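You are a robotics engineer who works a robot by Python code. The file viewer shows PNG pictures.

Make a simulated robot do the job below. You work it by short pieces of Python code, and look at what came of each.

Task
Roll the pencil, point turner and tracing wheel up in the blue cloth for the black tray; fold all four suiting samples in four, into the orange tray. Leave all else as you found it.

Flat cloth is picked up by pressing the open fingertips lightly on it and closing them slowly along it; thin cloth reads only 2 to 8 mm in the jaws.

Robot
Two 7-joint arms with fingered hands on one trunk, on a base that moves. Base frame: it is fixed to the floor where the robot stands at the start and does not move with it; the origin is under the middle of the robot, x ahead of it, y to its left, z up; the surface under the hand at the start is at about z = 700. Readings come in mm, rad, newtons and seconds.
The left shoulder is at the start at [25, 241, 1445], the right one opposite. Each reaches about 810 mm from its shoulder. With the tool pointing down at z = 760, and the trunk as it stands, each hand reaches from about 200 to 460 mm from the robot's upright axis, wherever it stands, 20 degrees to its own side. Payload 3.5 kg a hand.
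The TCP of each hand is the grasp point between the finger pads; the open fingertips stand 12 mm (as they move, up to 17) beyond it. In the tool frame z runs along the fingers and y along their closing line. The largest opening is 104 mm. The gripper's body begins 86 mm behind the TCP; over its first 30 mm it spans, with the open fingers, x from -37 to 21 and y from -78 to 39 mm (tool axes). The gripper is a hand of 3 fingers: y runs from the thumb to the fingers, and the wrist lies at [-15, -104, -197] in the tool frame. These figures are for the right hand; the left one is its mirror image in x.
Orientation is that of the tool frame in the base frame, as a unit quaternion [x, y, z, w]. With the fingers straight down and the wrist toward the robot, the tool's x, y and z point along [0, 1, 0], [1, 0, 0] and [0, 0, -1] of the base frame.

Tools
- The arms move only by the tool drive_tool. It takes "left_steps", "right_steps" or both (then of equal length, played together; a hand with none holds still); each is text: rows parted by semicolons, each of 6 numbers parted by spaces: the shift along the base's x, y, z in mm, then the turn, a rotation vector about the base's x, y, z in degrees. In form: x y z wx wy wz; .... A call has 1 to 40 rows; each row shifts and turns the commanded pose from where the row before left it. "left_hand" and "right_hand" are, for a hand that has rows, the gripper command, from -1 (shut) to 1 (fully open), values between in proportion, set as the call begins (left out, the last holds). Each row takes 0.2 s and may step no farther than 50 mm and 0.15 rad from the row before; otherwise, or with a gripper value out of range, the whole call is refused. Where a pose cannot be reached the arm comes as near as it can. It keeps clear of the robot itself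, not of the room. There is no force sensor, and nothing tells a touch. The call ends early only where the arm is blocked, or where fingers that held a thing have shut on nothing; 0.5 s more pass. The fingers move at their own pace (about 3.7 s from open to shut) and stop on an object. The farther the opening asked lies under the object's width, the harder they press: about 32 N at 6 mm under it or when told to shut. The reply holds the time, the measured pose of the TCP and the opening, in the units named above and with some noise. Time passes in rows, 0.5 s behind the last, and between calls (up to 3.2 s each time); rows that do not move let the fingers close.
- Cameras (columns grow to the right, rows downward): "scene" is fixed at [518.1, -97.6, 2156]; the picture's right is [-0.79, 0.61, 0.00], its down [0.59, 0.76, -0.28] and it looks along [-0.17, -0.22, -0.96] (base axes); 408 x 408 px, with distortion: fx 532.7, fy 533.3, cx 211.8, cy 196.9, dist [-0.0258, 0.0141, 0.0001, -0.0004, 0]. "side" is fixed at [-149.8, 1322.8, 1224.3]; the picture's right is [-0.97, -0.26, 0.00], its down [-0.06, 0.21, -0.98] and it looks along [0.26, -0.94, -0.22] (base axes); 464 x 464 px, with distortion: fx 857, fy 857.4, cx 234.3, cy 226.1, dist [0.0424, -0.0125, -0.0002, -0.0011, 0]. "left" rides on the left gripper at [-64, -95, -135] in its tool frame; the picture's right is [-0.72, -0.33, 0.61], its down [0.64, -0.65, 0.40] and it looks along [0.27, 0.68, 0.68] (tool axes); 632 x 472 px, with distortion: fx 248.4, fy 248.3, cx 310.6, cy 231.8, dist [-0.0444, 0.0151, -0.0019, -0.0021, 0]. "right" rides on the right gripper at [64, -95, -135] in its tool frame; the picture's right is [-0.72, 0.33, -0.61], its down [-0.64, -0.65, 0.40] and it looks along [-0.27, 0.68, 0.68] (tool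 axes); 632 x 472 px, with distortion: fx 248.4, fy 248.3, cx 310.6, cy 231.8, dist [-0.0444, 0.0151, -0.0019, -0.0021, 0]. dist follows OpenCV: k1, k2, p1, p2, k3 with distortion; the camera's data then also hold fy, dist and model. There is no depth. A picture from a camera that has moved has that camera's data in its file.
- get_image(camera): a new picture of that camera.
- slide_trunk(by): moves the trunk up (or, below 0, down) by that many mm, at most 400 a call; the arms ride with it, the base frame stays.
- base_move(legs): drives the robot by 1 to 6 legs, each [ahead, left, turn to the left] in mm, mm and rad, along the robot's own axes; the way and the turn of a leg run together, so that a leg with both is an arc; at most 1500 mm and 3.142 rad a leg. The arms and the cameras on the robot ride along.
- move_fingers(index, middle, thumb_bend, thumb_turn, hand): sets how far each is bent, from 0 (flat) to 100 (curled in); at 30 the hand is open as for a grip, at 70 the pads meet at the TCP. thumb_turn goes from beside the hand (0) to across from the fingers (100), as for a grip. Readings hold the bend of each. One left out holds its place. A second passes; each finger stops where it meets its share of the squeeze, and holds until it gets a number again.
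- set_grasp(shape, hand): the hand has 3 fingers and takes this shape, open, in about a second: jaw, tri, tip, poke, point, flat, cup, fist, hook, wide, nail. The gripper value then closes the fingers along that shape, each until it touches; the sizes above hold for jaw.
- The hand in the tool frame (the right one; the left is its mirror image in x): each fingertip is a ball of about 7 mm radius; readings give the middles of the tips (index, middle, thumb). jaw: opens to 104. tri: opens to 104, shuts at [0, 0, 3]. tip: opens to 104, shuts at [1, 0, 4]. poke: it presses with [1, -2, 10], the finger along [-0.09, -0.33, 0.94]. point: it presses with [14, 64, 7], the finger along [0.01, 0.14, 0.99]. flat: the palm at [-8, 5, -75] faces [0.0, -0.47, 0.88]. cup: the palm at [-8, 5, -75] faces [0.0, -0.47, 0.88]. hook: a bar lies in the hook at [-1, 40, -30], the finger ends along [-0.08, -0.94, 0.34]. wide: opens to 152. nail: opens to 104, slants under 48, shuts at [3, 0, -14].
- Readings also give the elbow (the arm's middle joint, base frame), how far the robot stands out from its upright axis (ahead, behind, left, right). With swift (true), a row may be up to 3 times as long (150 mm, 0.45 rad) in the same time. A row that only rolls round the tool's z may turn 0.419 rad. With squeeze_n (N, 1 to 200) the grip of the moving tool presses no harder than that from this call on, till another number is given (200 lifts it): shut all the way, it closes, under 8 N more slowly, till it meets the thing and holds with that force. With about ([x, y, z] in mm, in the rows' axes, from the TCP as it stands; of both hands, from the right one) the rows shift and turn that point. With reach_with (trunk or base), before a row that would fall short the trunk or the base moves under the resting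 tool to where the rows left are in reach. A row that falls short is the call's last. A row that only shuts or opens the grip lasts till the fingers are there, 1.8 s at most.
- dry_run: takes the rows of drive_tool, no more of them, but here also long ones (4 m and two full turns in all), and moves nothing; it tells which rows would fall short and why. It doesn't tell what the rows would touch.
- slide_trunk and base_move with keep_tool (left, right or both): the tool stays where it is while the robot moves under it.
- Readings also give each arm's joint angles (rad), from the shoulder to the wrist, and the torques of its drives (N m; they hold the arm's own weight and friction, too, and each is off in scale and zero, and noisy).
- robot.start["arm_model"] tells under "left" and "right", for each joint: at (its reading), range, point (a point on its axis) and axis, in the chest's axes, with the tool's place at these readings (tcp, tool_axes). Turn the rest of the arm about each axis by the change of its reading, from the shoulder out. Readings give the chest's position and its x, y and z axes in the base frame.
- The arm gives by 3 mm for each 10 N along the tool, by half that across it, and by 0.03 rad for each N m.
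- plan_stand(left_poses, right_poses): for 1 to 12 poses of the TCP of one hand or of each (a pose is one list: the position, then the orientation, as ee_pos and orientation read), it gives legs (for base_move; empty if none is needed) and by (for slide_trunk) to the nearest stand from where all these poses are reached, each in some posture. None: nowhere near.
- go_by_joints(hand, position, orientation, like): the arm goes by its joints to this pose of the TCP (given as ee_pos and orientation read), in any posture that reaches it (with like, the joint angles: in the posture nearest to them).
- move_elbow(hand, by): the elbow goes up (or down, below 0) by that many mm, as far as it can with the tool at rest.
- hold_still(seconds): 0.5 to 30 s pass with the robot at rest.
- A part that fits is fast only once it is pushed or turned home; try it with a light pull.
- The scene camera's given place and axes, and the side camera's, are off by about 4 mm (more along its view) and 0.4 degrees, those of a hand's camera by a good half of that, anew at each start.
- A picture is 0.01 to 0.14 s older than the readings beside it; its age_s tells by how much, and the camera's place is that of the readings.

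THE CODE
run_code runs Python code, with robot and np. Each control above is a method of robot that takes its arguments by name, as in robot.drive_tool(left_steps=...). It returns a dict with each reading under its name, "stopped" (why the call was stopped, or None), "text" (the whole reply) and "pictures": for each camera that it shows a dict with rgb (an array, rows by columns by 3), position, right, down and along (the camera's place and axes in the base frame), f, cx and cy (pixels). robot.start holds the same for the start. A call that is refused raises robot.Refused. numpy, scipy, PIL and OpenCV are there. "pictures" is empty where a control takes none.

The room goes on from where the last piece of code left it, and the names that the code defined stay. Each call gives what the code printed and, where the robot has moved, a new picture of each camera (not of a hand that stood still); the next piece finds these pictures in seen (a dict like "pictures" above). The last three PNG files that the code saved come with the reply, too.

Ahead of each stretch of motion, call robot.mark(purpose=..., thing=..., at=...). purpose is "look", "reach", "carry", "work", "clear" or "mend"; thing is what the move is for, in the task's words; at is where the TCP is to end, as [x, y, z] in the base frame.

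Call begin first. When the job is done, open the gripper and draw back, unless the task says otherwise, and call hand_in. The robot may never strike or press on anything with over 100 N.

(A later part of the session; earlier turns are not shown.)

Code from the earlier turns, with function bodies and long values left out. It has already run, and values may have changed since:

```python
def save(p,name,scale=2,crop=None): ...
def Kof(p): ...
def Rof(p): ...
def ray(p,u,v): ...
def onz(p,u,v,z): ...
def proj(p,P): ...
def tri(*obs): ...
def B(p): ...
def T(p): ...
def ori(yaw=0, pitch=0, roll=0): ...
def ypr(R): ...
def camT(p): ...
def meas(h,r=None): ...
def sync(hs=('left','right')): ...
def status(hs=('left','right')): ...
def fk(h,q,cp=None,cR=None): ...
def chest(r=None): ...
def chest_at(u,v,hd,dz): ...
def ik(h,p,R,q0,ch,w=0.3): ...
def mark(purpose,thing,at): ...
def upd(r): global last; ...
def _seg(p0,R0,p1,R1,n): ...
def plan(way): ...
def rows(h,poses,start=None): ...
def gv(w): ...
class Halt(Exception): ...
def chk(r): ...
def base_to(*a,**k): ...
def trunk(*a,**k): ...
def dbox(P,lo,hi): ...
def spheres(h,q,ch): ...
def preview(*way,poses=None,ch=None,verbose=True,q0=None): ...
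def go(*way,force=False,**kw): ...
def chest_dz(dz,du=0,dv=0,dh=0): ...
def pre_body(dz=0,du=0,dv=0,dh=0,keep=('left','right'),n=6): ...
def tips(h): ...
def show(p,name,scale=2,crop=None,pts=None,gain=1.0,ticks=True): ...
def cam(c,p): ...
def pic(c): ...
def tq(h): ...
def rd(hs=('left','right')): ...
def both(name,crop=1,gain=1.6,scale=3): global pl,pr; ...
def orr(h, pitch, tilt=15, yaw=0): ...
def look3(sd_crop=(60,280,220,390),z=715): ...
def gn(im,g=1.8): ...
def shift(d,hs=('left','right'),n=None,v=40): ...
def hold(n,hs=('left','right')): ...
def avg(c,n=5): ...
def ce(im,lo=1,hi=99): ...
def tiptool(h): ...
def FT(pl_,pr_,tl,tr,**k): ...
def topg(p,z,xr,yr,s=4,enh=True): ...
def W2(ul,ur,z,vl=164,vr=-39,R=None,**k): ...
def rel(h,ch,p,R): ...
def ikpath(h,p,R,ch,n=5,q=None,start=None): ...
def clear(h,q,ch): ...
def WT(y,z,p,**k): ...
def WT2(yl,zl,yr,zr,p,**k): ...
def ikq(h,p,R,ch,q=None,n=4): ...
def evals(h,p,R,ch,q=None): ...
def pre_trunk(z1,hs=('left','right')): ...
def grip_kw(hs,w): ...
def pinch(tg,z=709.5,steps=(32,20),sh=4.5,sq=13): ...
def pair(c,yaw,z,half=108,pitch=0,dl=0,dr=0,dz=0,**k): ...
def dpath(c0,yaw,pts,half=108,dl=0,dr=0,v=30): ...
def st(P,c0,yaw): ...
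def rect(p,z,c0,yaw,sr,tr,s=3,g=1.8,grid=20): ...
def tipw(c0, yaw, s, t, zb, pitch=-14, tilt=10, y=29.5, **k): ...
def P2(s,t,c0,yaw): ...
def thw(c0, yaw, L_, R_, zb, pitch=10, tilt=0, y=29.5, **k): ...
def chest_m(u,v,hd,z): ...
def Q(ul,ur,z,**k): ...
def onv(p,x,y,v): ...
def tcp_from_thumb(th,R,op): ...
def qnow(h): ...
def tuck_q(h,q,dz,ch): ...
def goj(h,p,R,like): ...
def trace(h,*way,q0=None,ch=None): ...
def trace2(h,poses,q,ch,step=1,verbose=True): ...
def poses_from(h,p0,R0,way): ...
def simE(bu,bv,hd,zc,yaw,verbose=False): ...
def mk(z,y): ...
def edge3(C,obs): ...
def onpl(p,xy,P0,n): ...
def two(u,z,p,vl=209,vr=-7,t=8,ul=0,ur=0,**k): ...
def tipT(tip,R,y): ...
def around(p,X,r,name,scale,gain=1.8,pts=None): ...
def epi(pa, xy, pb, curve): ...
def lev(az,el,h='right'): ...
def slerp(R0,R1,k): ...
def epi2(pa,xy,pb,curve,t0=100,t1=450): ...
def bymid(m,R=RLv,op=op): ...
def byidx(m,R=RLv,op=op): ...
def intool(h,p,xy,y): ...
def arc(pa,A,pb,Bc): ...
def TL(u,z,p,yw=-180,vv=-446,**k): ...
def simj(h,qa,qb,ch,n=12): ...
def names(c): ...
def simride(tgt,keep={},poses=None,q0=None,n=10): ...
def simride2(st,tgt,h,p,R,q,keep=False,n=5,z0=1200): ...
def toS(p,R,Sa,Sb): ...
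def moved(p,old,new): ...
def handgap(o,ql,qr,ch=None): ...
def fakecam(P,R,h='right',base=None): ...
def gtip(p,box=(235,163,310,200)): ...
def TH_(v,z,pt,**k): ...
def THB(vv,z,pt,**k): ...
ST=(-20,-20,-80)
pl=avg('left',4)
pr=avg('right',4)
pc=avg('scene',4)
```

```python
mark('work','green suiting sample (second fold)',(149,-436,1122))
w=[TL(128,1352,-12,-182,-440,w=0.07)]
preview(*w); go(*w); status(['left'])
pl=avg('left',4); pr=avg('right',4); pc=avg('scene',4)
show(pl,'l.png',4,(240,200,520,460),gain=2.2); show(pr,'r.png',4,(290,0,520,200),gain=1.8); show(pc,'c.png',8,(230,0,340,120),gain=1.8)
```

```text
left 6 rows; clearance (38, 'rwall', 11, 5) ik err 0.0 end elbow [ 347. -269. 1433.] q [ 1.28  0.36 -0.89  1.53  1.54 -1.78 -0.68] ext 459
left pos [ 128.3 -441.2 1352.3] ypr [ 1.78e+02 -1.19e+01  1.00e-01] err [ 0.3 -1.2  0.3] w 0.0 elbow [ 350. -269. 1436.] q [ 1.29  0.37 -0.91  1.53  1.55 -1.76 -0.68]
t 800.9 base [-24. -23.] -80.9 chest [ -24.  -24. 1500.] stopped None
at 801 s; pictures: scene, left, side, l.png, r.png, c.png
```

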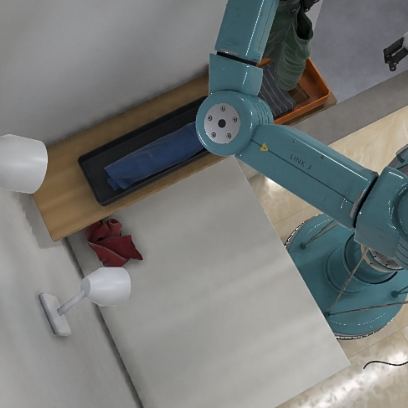

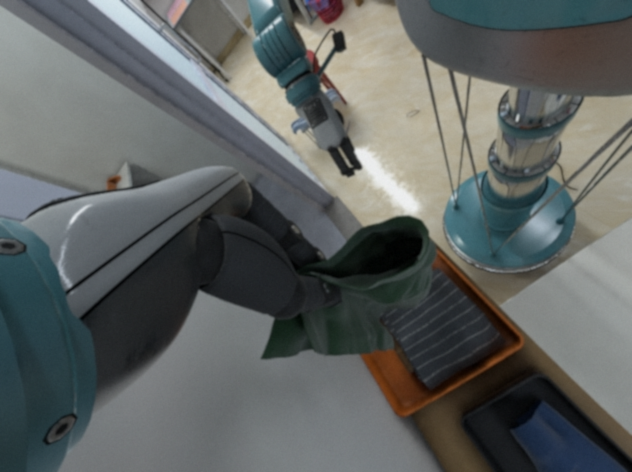

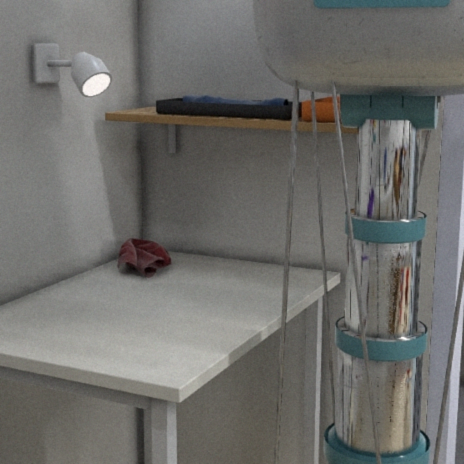

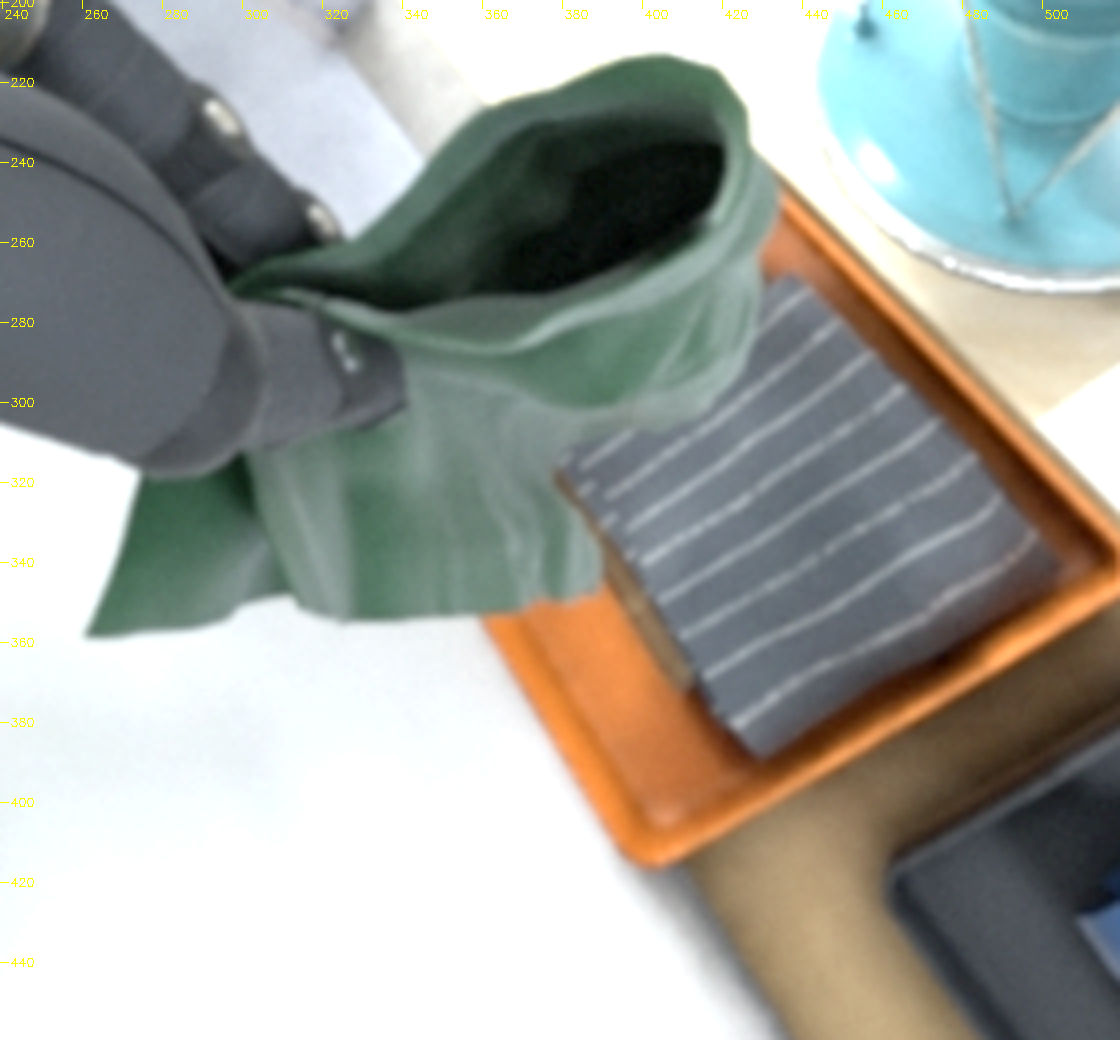

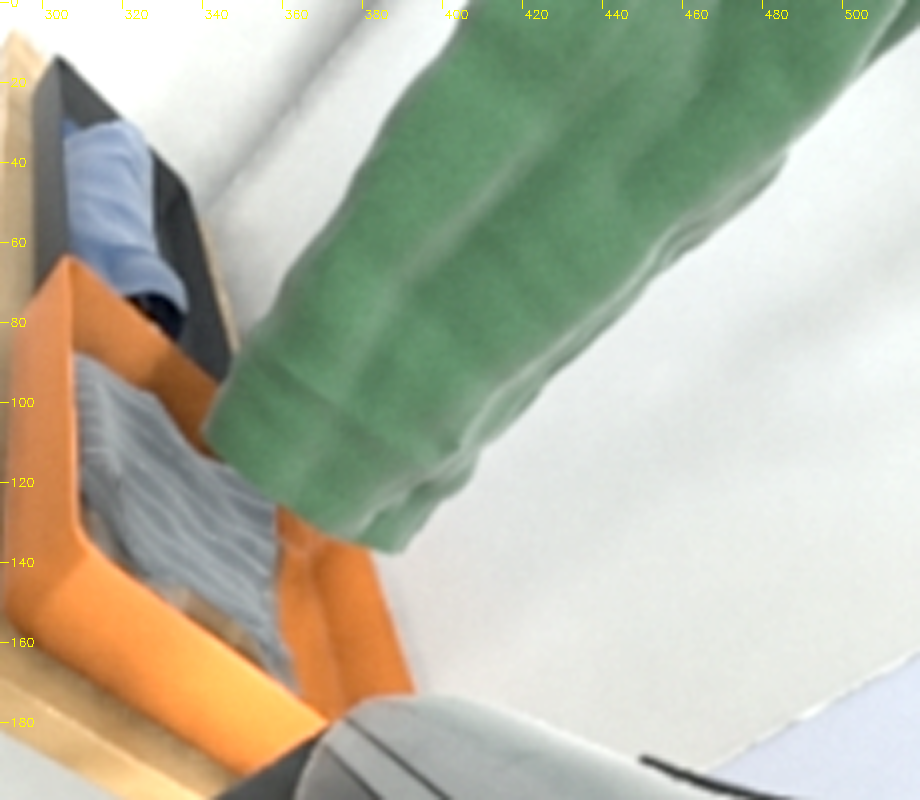

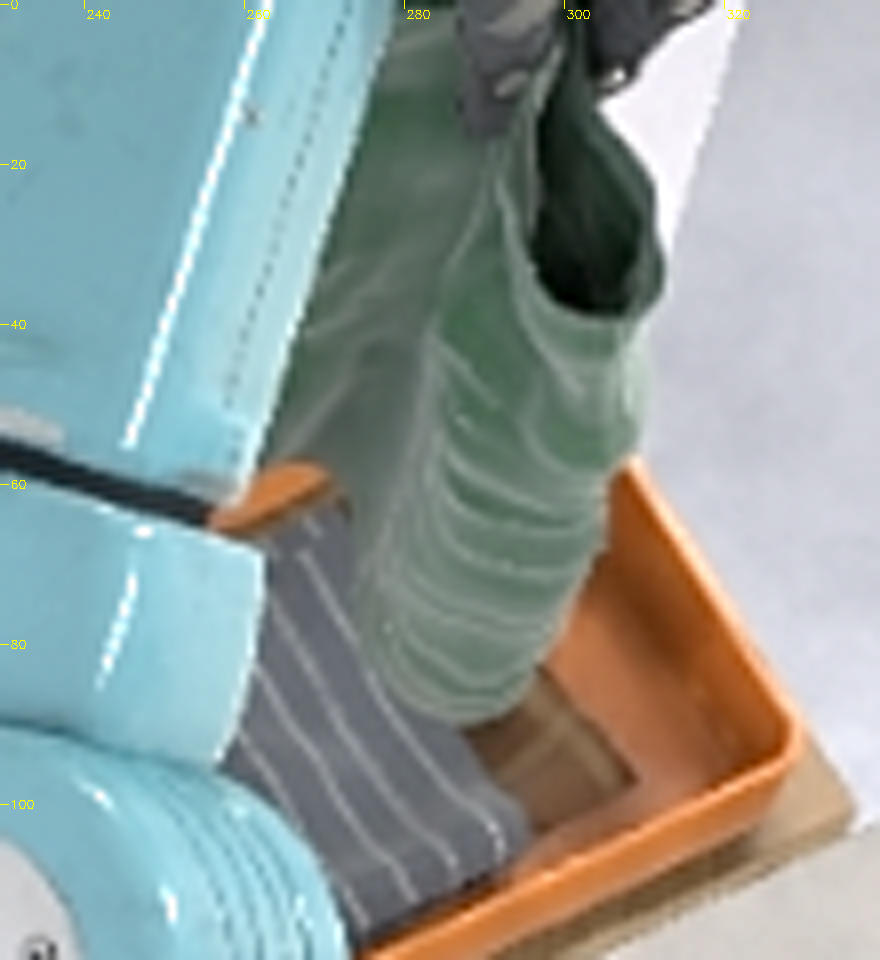

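```python
zb=1122
for xy in [(257,63),(262,59),(268,57),(273,63),(274,75),(279,86),(287,90),(295,85)]: print('scene',xy,onz(pc,*xy,zb).round())
for xy in [(390,346),(386,330),(379,316),(385,309),(400,306),(415,303),(427,287)]: print('left',xy,onz(pl,*xy,zb).round())
print(tri((pr,340,108),(pc,288,90)),tri((pr,378,134),(pc,270,58)),tri((pr,389,137),(pl,390,346)))
show(pl,'l.png',9,(330,270,440,370),gain=2.6)
```

```text
scene (257, 63) [ 162. -493. 1122.]
scene (262, 59) [ 148. -497. 1122.]
scene (268, 57) [ 134. -495. 1122.]
scene (273, 63) [ 131. -477. 1122.]
scene (274, 75) [ 144. -451. 1122.]
scene (279, 86) [ 147. -423. 1122.]
scene (287, 90) [ 136. -406. 1122.]
scene (295, 85) [ 115. -409. 1122.]
left (390, 346) [ 177. -497. 1122.]
left (386, 330) [ 157. -488. 1122.]
left (379, 316) [ 136. -485. 1122.]
left (385, 309) [ 134. -471. 1122.]
left (400, 306) [ 143. -451. 1122.]
left (415, 303) [ 151. -431. 1122.]
left (427, 287) [ 144. -404. 1122.]
(array([ 132.4, -407.5, 1117. ]), [0.2, 0.2]) (array([ 133.7, -486.8, 1125.8]), [2.2, 2.2]) (array([ 169.1, -510.7, 1121.3]), [15.3, 15.3])
at 801 s; pictures: l.png
```

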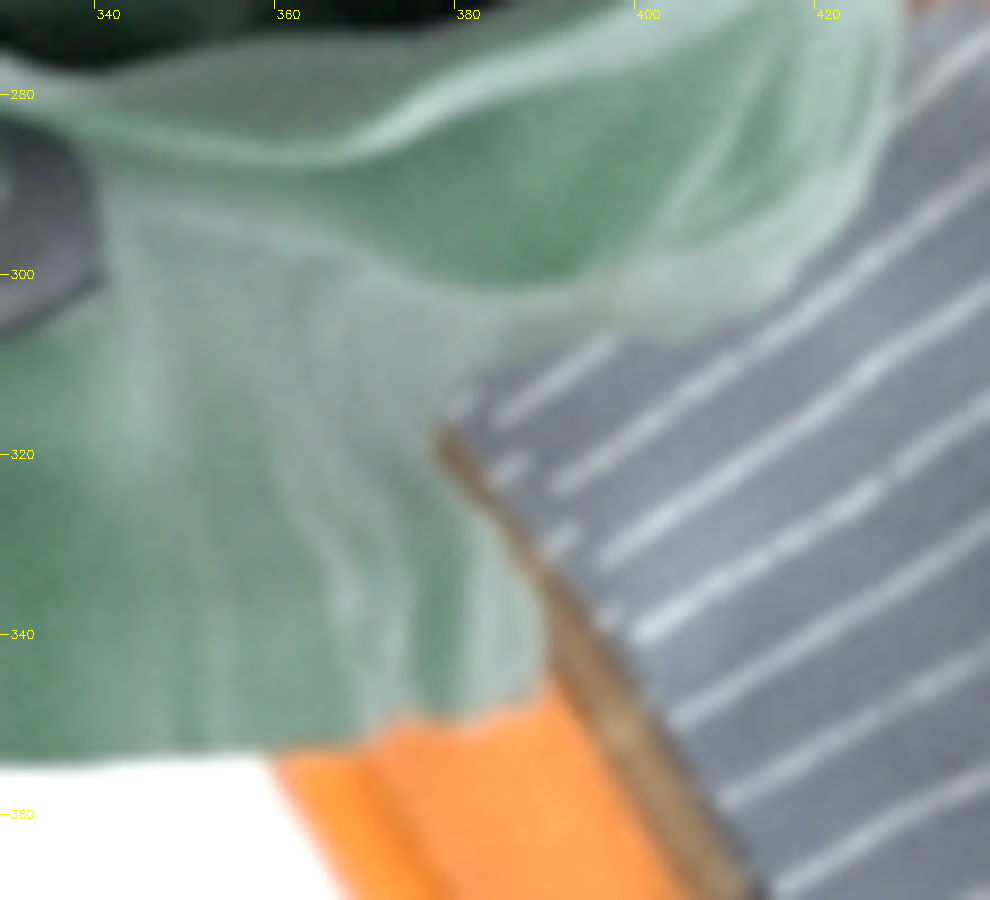

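```python
w=[TL(116,1345,-30,-190,-437,w=0.07)]
preview(*w); go(*w); status(['left'])
pl=avg('left',4); pr=avg('right',4); pc=avg('scene',4)
show(pl,'l.png',4,(240,160,520,420),gain=2.2); show(pr,'r.png',4,(290,0,520,200),gain=1.8); show(pc,'c.png',8,(230,0,340,120),gain=1.8)
```

```text
left 5 rows; clearance (38, 'rwall', 11, 0) ik err 0.0 end elbow [ 314. -290. 1473.] q [ 1.45  0.25 -1.16  1.5   1.49 -1.84 -0.69] ext 464
left pos [ 116.  -438.5 1345.2] ypr [ 1.70e+02 -3.01e+01 -1.00e-01] err [-0.  -1.5  0.2] w 0.0 elbow [ 318. -290. 1487.] q [ 1.5   0.27 -1.24  1.49  1.55 -1.79 -0.7 ]
t 802.9 base [-24. -23.] -80.9 chest [ -24.  -24. 1501.] stopped None
at 803 s; pictures: scene, left, side, l.png, r.png, c.png
```

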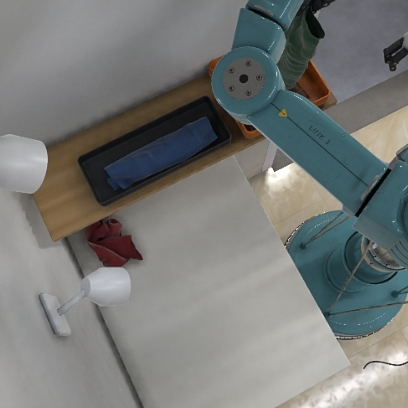

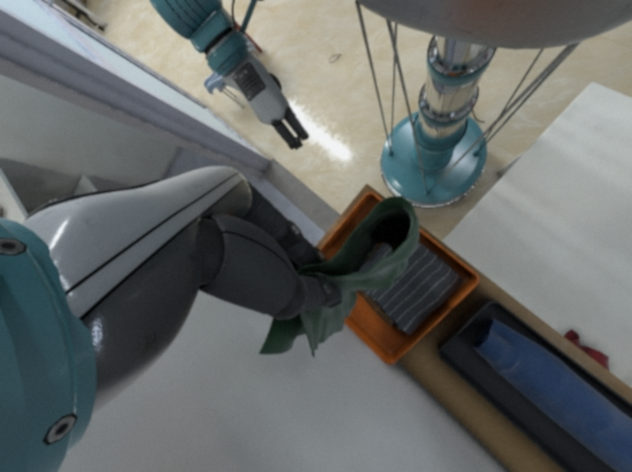

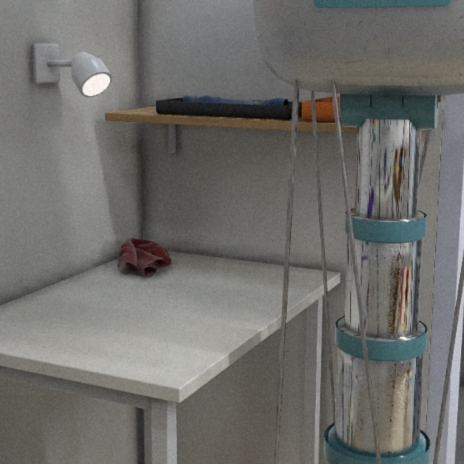

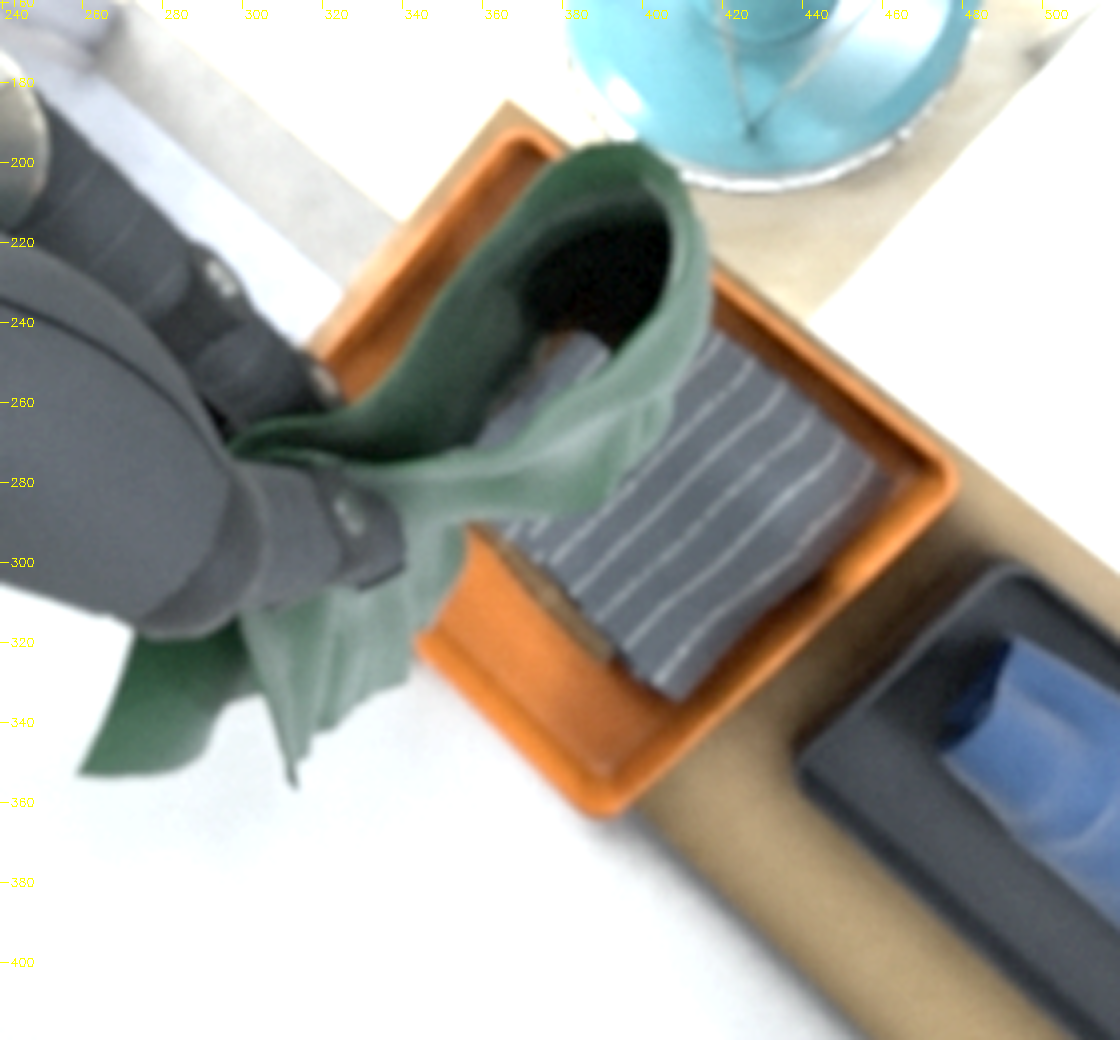

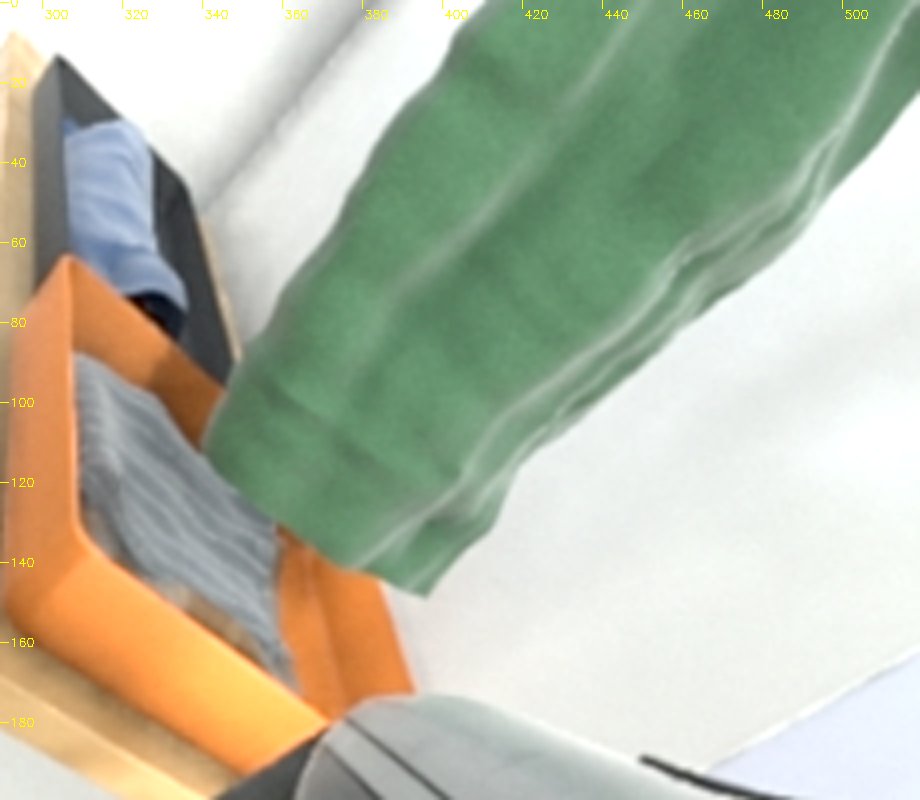

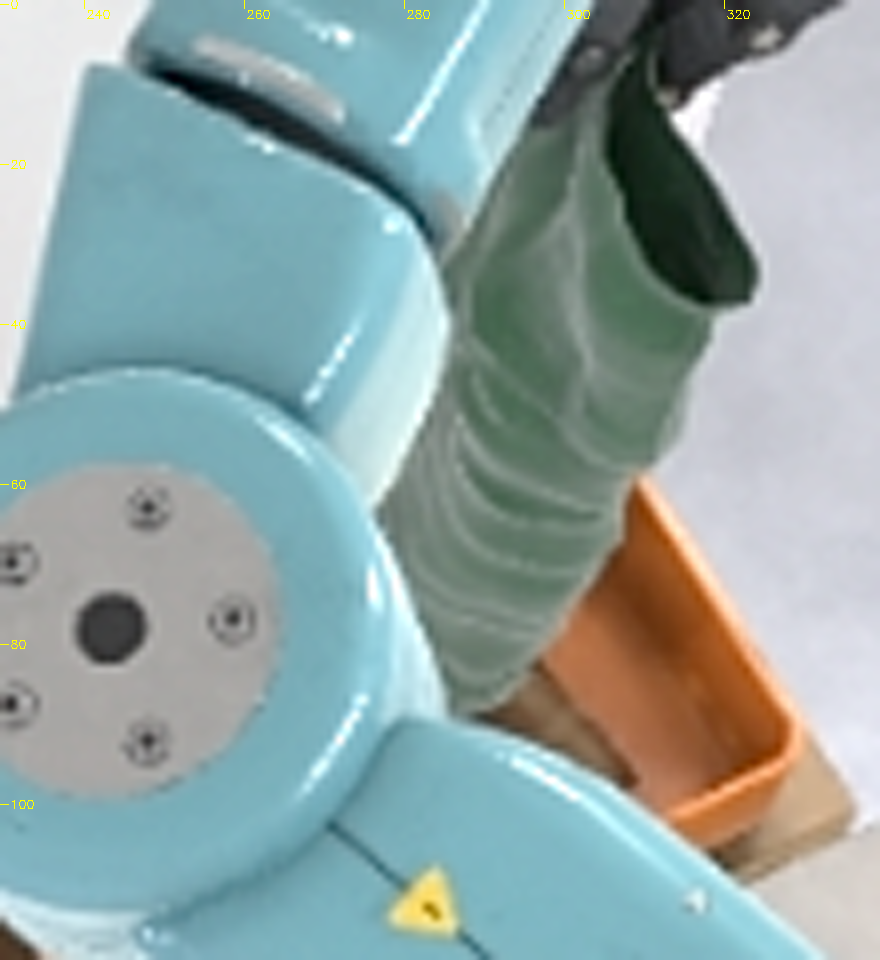

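```python
zb=1115
for xy in [(355,291),(354,302),(346,315),(341,330),(358,272),(370,255),(383,242),(400,270)]: print('left',xy,onz(pl,*xy,zb).round())
for xy in [(340,112),(358,128),(377,142),(384,143),(396,148)]:
    o,d=ray(pr,*xy); print('right',xy,[(o+d*(u_-o[0])/d[0]).round().tolist() for u_ in (120,135,150)])
show(pl,'l.png',9,(290,230,410,370),gain=2.6)
```

```text
left (355, 291) [ 139. -496. 1115.]
left (354, 302) [ 150. -511. 1115.]
left (346, 315) [ 155. -536. 1115.]
left (341, 330) [ 165. -561. 1115.]
left (358, 272) [ 123. -470. 1115.]
left (370, 255) [ 119. -437. 1115.]
left (383, 242) [ 121. -408. 1115.]
left (400, 270) [ 167. -424. 1115.]
right (340, 112) [[120.0, -406.0, 1117.0], [135.0, -413.0, 1112.0], [150.0, -421.0, 1107.0]]
right (358, 128) [[120.0, -444.0, 1116.0], [135.0, -453.0, 1111.0], [150.0, -462.0, 1106.0]]
right (377, 142) [[120.0, -486.0, 1119.0], [135.0, -496.0, 1114.0], [150.0, -507.0, 1109.0]]
right (384, 143) [[120.0, -496.0, 1125.0], [135.0, -507.0, 1120.0], [150.0, -518.0, 1116.0]]
right (396, 148) [[120.0, -518.0, 1131.0], [135.0, -531.0, 1127.0], [150.0, -543.0, 1123.0]]
at 803 s; pictures: l.png
```

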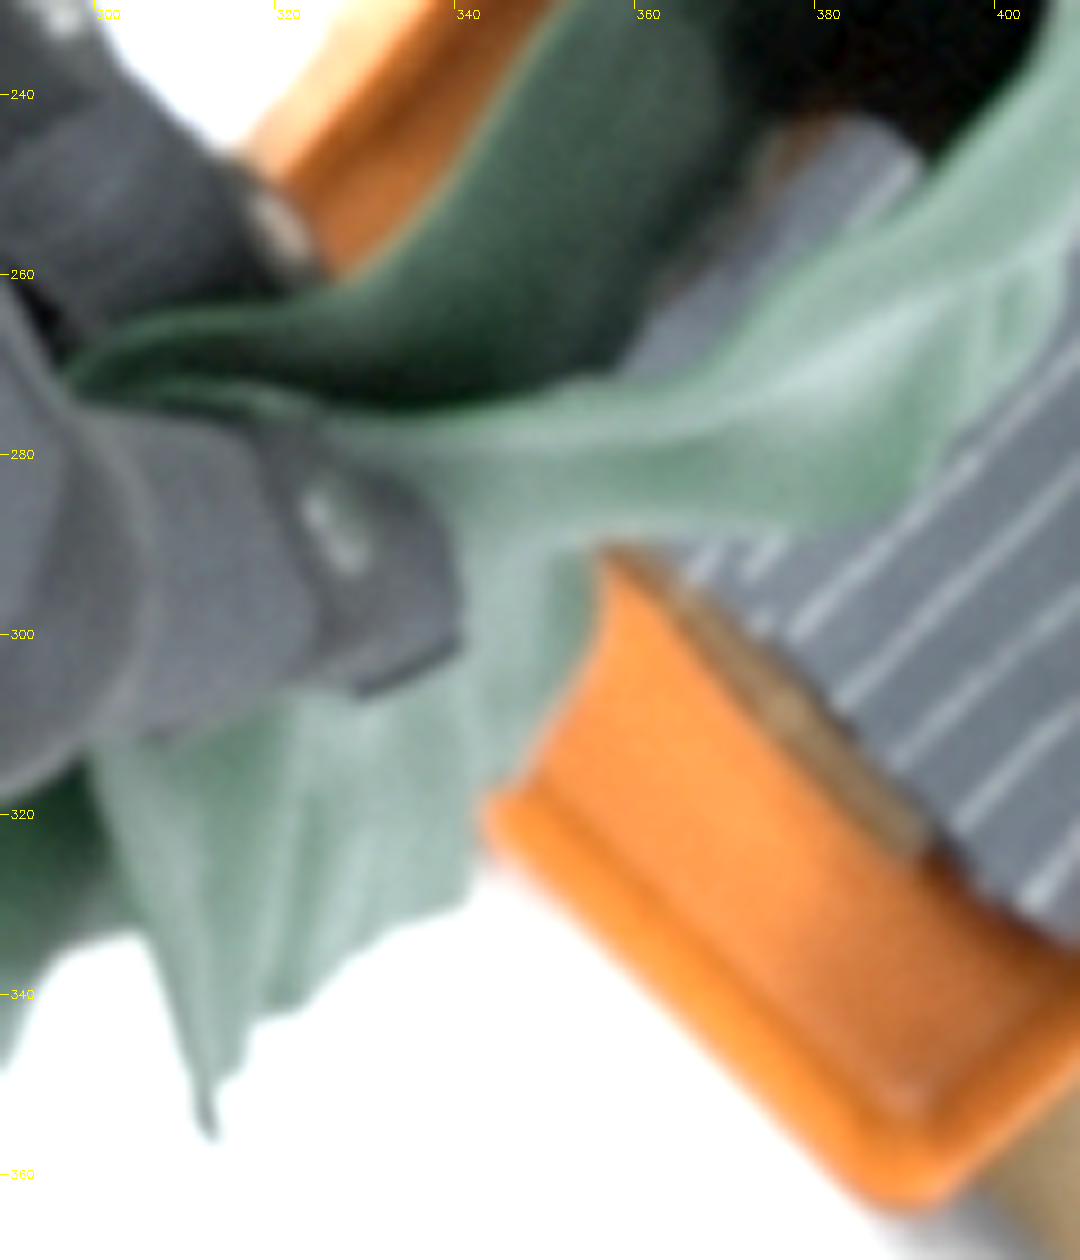

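```python
w=[TL(86,1336,-29,-184,-416,v=14),TL(90,1318,-27,-183,-416,v=12),TL(104,1303,-22,-183,-417,v=12),TL(122,1289,-16,-182,-420,v=12)]
preview(*w); go(*w); status(['left'])
pl=avg('left',4); pr=avg('right',4); pc=avg('scene',4)
show(pl,'l.png',4,(240,160,520,420),gain=2.2); show(pr,'r.png',4,(290,0,520,200),gain=1.8); show(pc,'c.png',8,(230,0,340,120),gain=1.8)
```

```text
left 9 rows; clearance (51, 'rwall', 11, 0) ik err 0.0 end elbow [ 376. -258. 1452.] q [ 1.37  0.48 -1.27  1.66  1.62 -1.49 -0.63] ext 435
left pos [ 122.4 -421.1 1288.8] ypr [178.1 -16.3  -0.2] err [ 0.4 -1.1 -0.2] w 0.0 elbow [ 368. -258. 1432.] q [ 1.29  0.45 -1.15  1.65  1.55 -1.58 -0.63]
t 805.8 base [-24. -23.] -80.9 chest [ -24.  -24. 1501.] stopped None
at 806 s; pictures: scene, left, side, l.png, r.png, c.png
```

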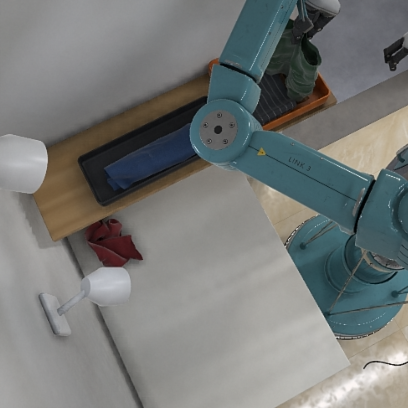

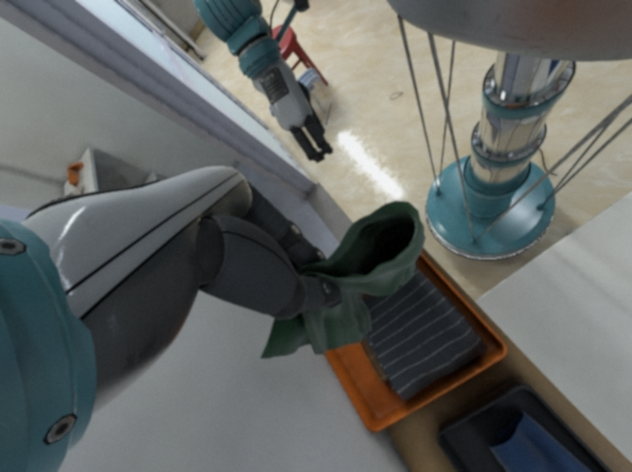

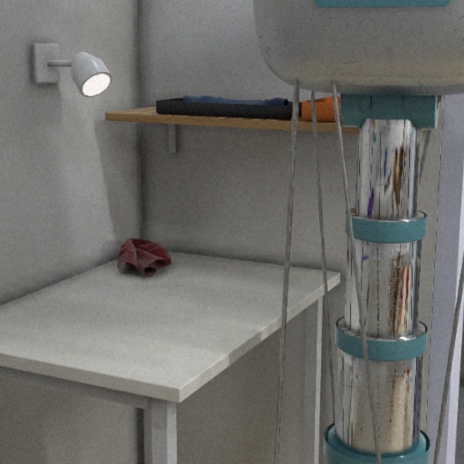

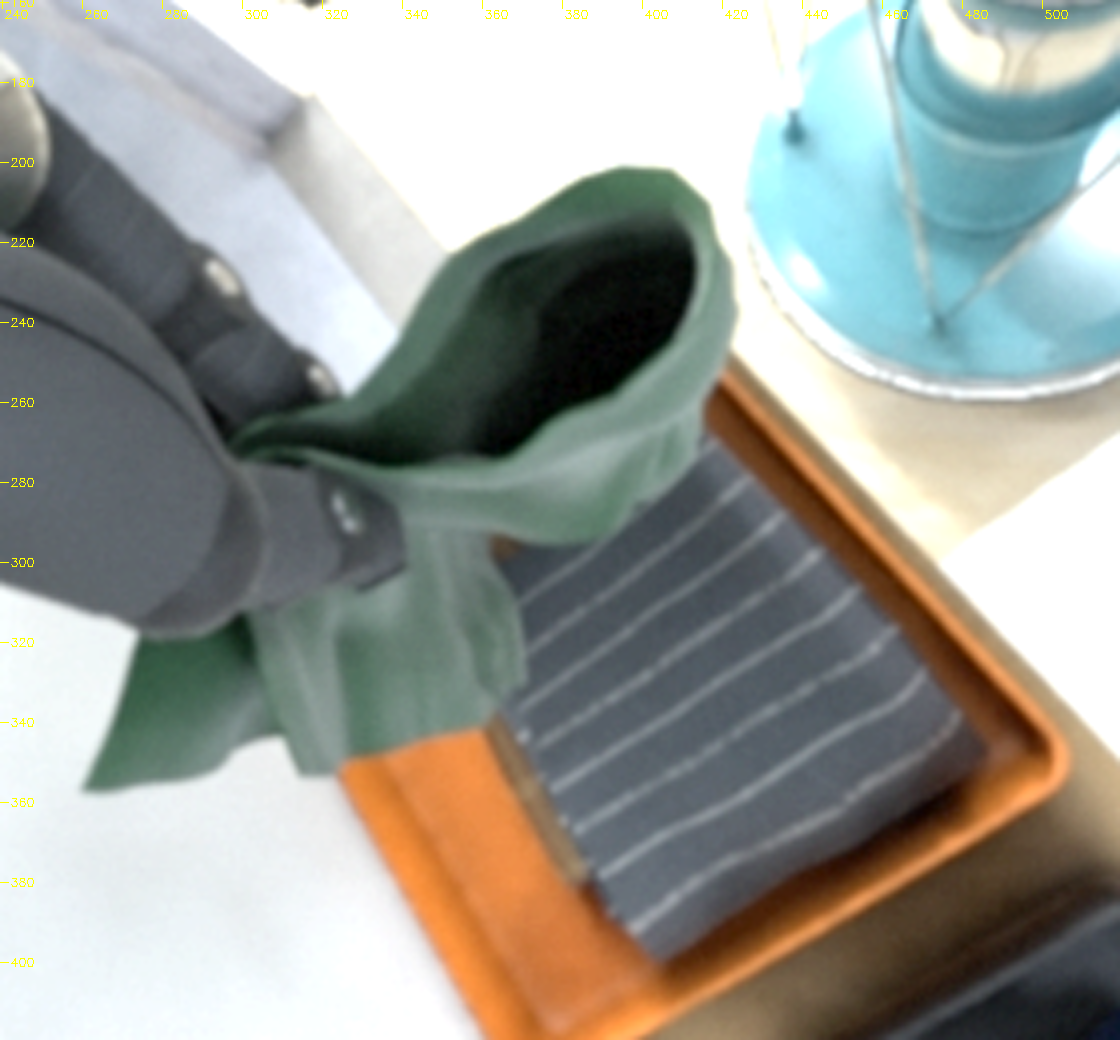

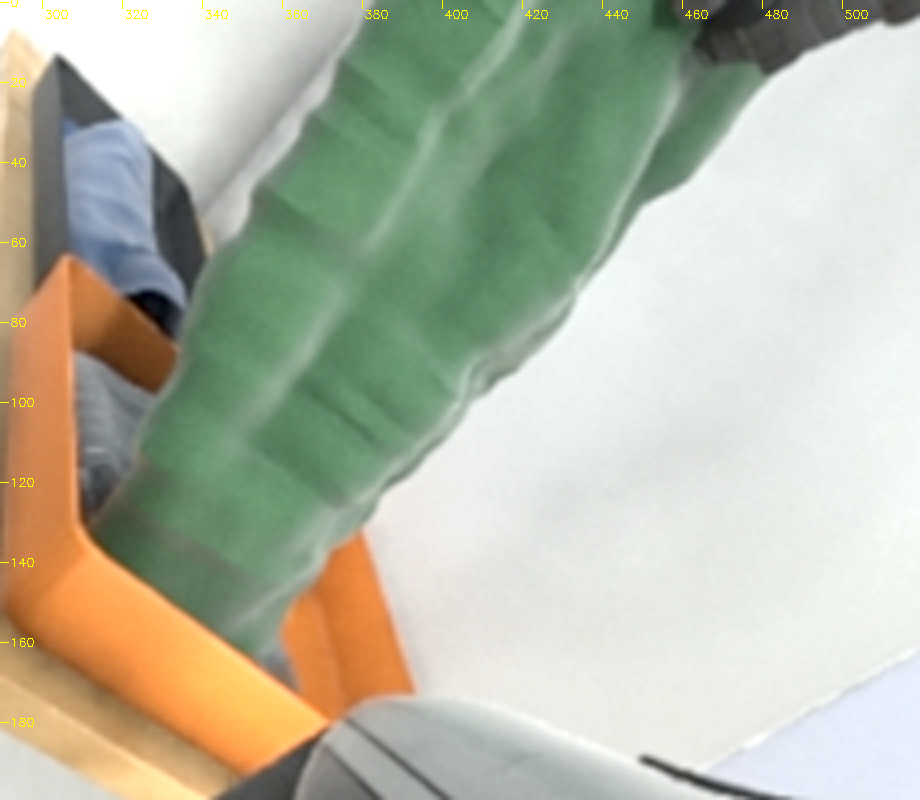

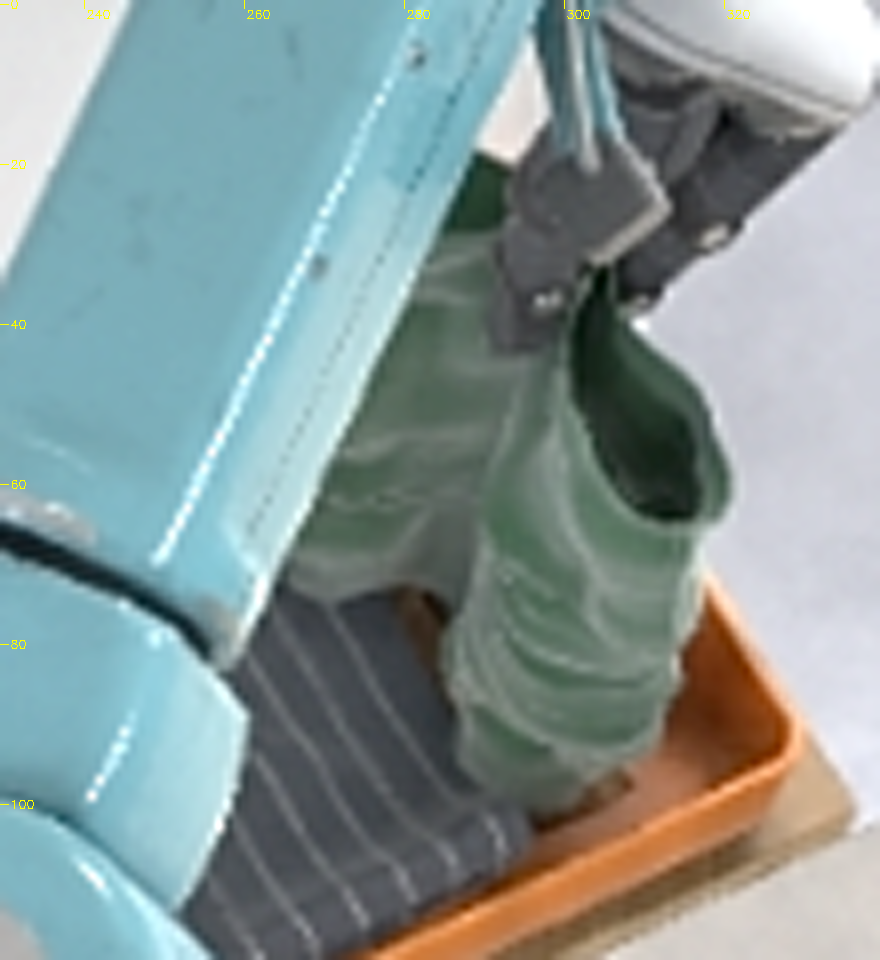

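```python
for zb in (1075,1090):
    print(zb,[onz(pl,*xy,zb).round().tolist() for xy in [(362,294),(368,308),(371,328),(361,341)]])
    print(zb,[onz(pc,*xy,zb).round().tolist() for xy in [(264,71),(271,74),(280,72),(285,75),(287,95),(297,101),(307,96)]])
print(tri((pl,371,328),(pc,265,72)),tri((pl,362,295),(pc,282,72)))
show(pl,'l.png',9,(320,260,430,370),gain=2.6)
```

```text
1075 [[111.0, -461.0, 1075.0], [132.0, -466.0, 1075.0], [156.0, -480.0, 1075.0], [162.0, -504.0, 1075.0]]
1075 [[141.0, -490.0, 1075.0], [131.0, -476.0, 1075.0], [110.0, -471.0, 1075.0], [104.0, -459.0, 1075.0], [125.0, -414.0, 1075.0], [112.0, -391.0, 1075.0], [86.0, -391.0, 1075.0]]
1090 [[113.0, -457.0, 1090.0], [133.0, -462.0, 1090.0], [157.0, -475.0, 1090.0], [163.0, -498.0, 1090.0]]
1090 [[147.0, -483.0, 1090.0], [136.0, -470.0, 1090.0], [116.0, -465.0, 1090.0], [110.0, -453.0, 1090.0], [130.0, -408.0, 1090.0], [118.0, -385.0, 1090.0], [92.0, -386.0, 1090.0]]
(array([ 159. , -463.4, 1126.7]), [0.3, 0.3]) (array([ 118.1, -454.2, 1107.3]), [1.3, 1.3])
at 806 s; pictures: l.png
```

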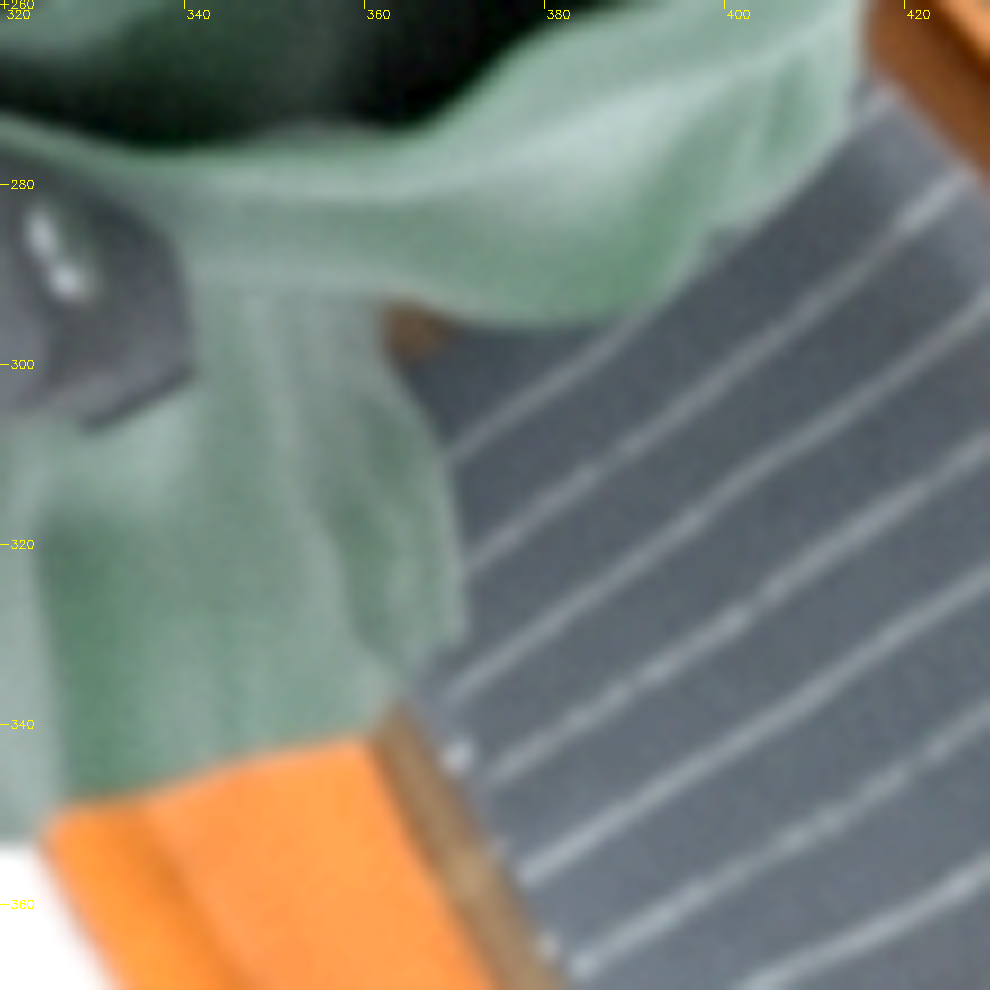

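```python
mark('mend','green suiting sample (second fold)',(98,-418,1332))
w=[TL(108,1312,-27,-186,-419,v=14),TL(98,1332,-38,-190,-416,v=14,w=0.08)]
preview(*w); go(*w); status(['left'])
pl=avg('left',4); pr=avg('right',4); pc=avg('scene',4)
show(pl,'l.png',5,(250,160,480,380),gain=2.4); show(pr,'r.png',4,(290,0,520,200),gain=1.8)
```

```text
left 5 rows; clearance (59, 'rwall', 11, 0) ik err 0.0 end elbow [ 302. -295. 1514.] q [ 1.61  0.22 -1.44  1.57  1.59 -1.72 -0.56] ext 451
left pos [  98.1 -416.9 1331.8] ypr [170.  -38.   -0.2] err [ 0.1 -0.9 -0.2] w 0.0 elbow [ 299. -296. 1499.] q [ 1.55  0.21 -1.37  1.56  1.54 -1.78 -0.56]
t 807.3 base [-24. -23.] -80.9 chest [ -24.  -24. 1501.] stopped None
at 808 s; pictures: scene, left, side, l.png, r.png
```

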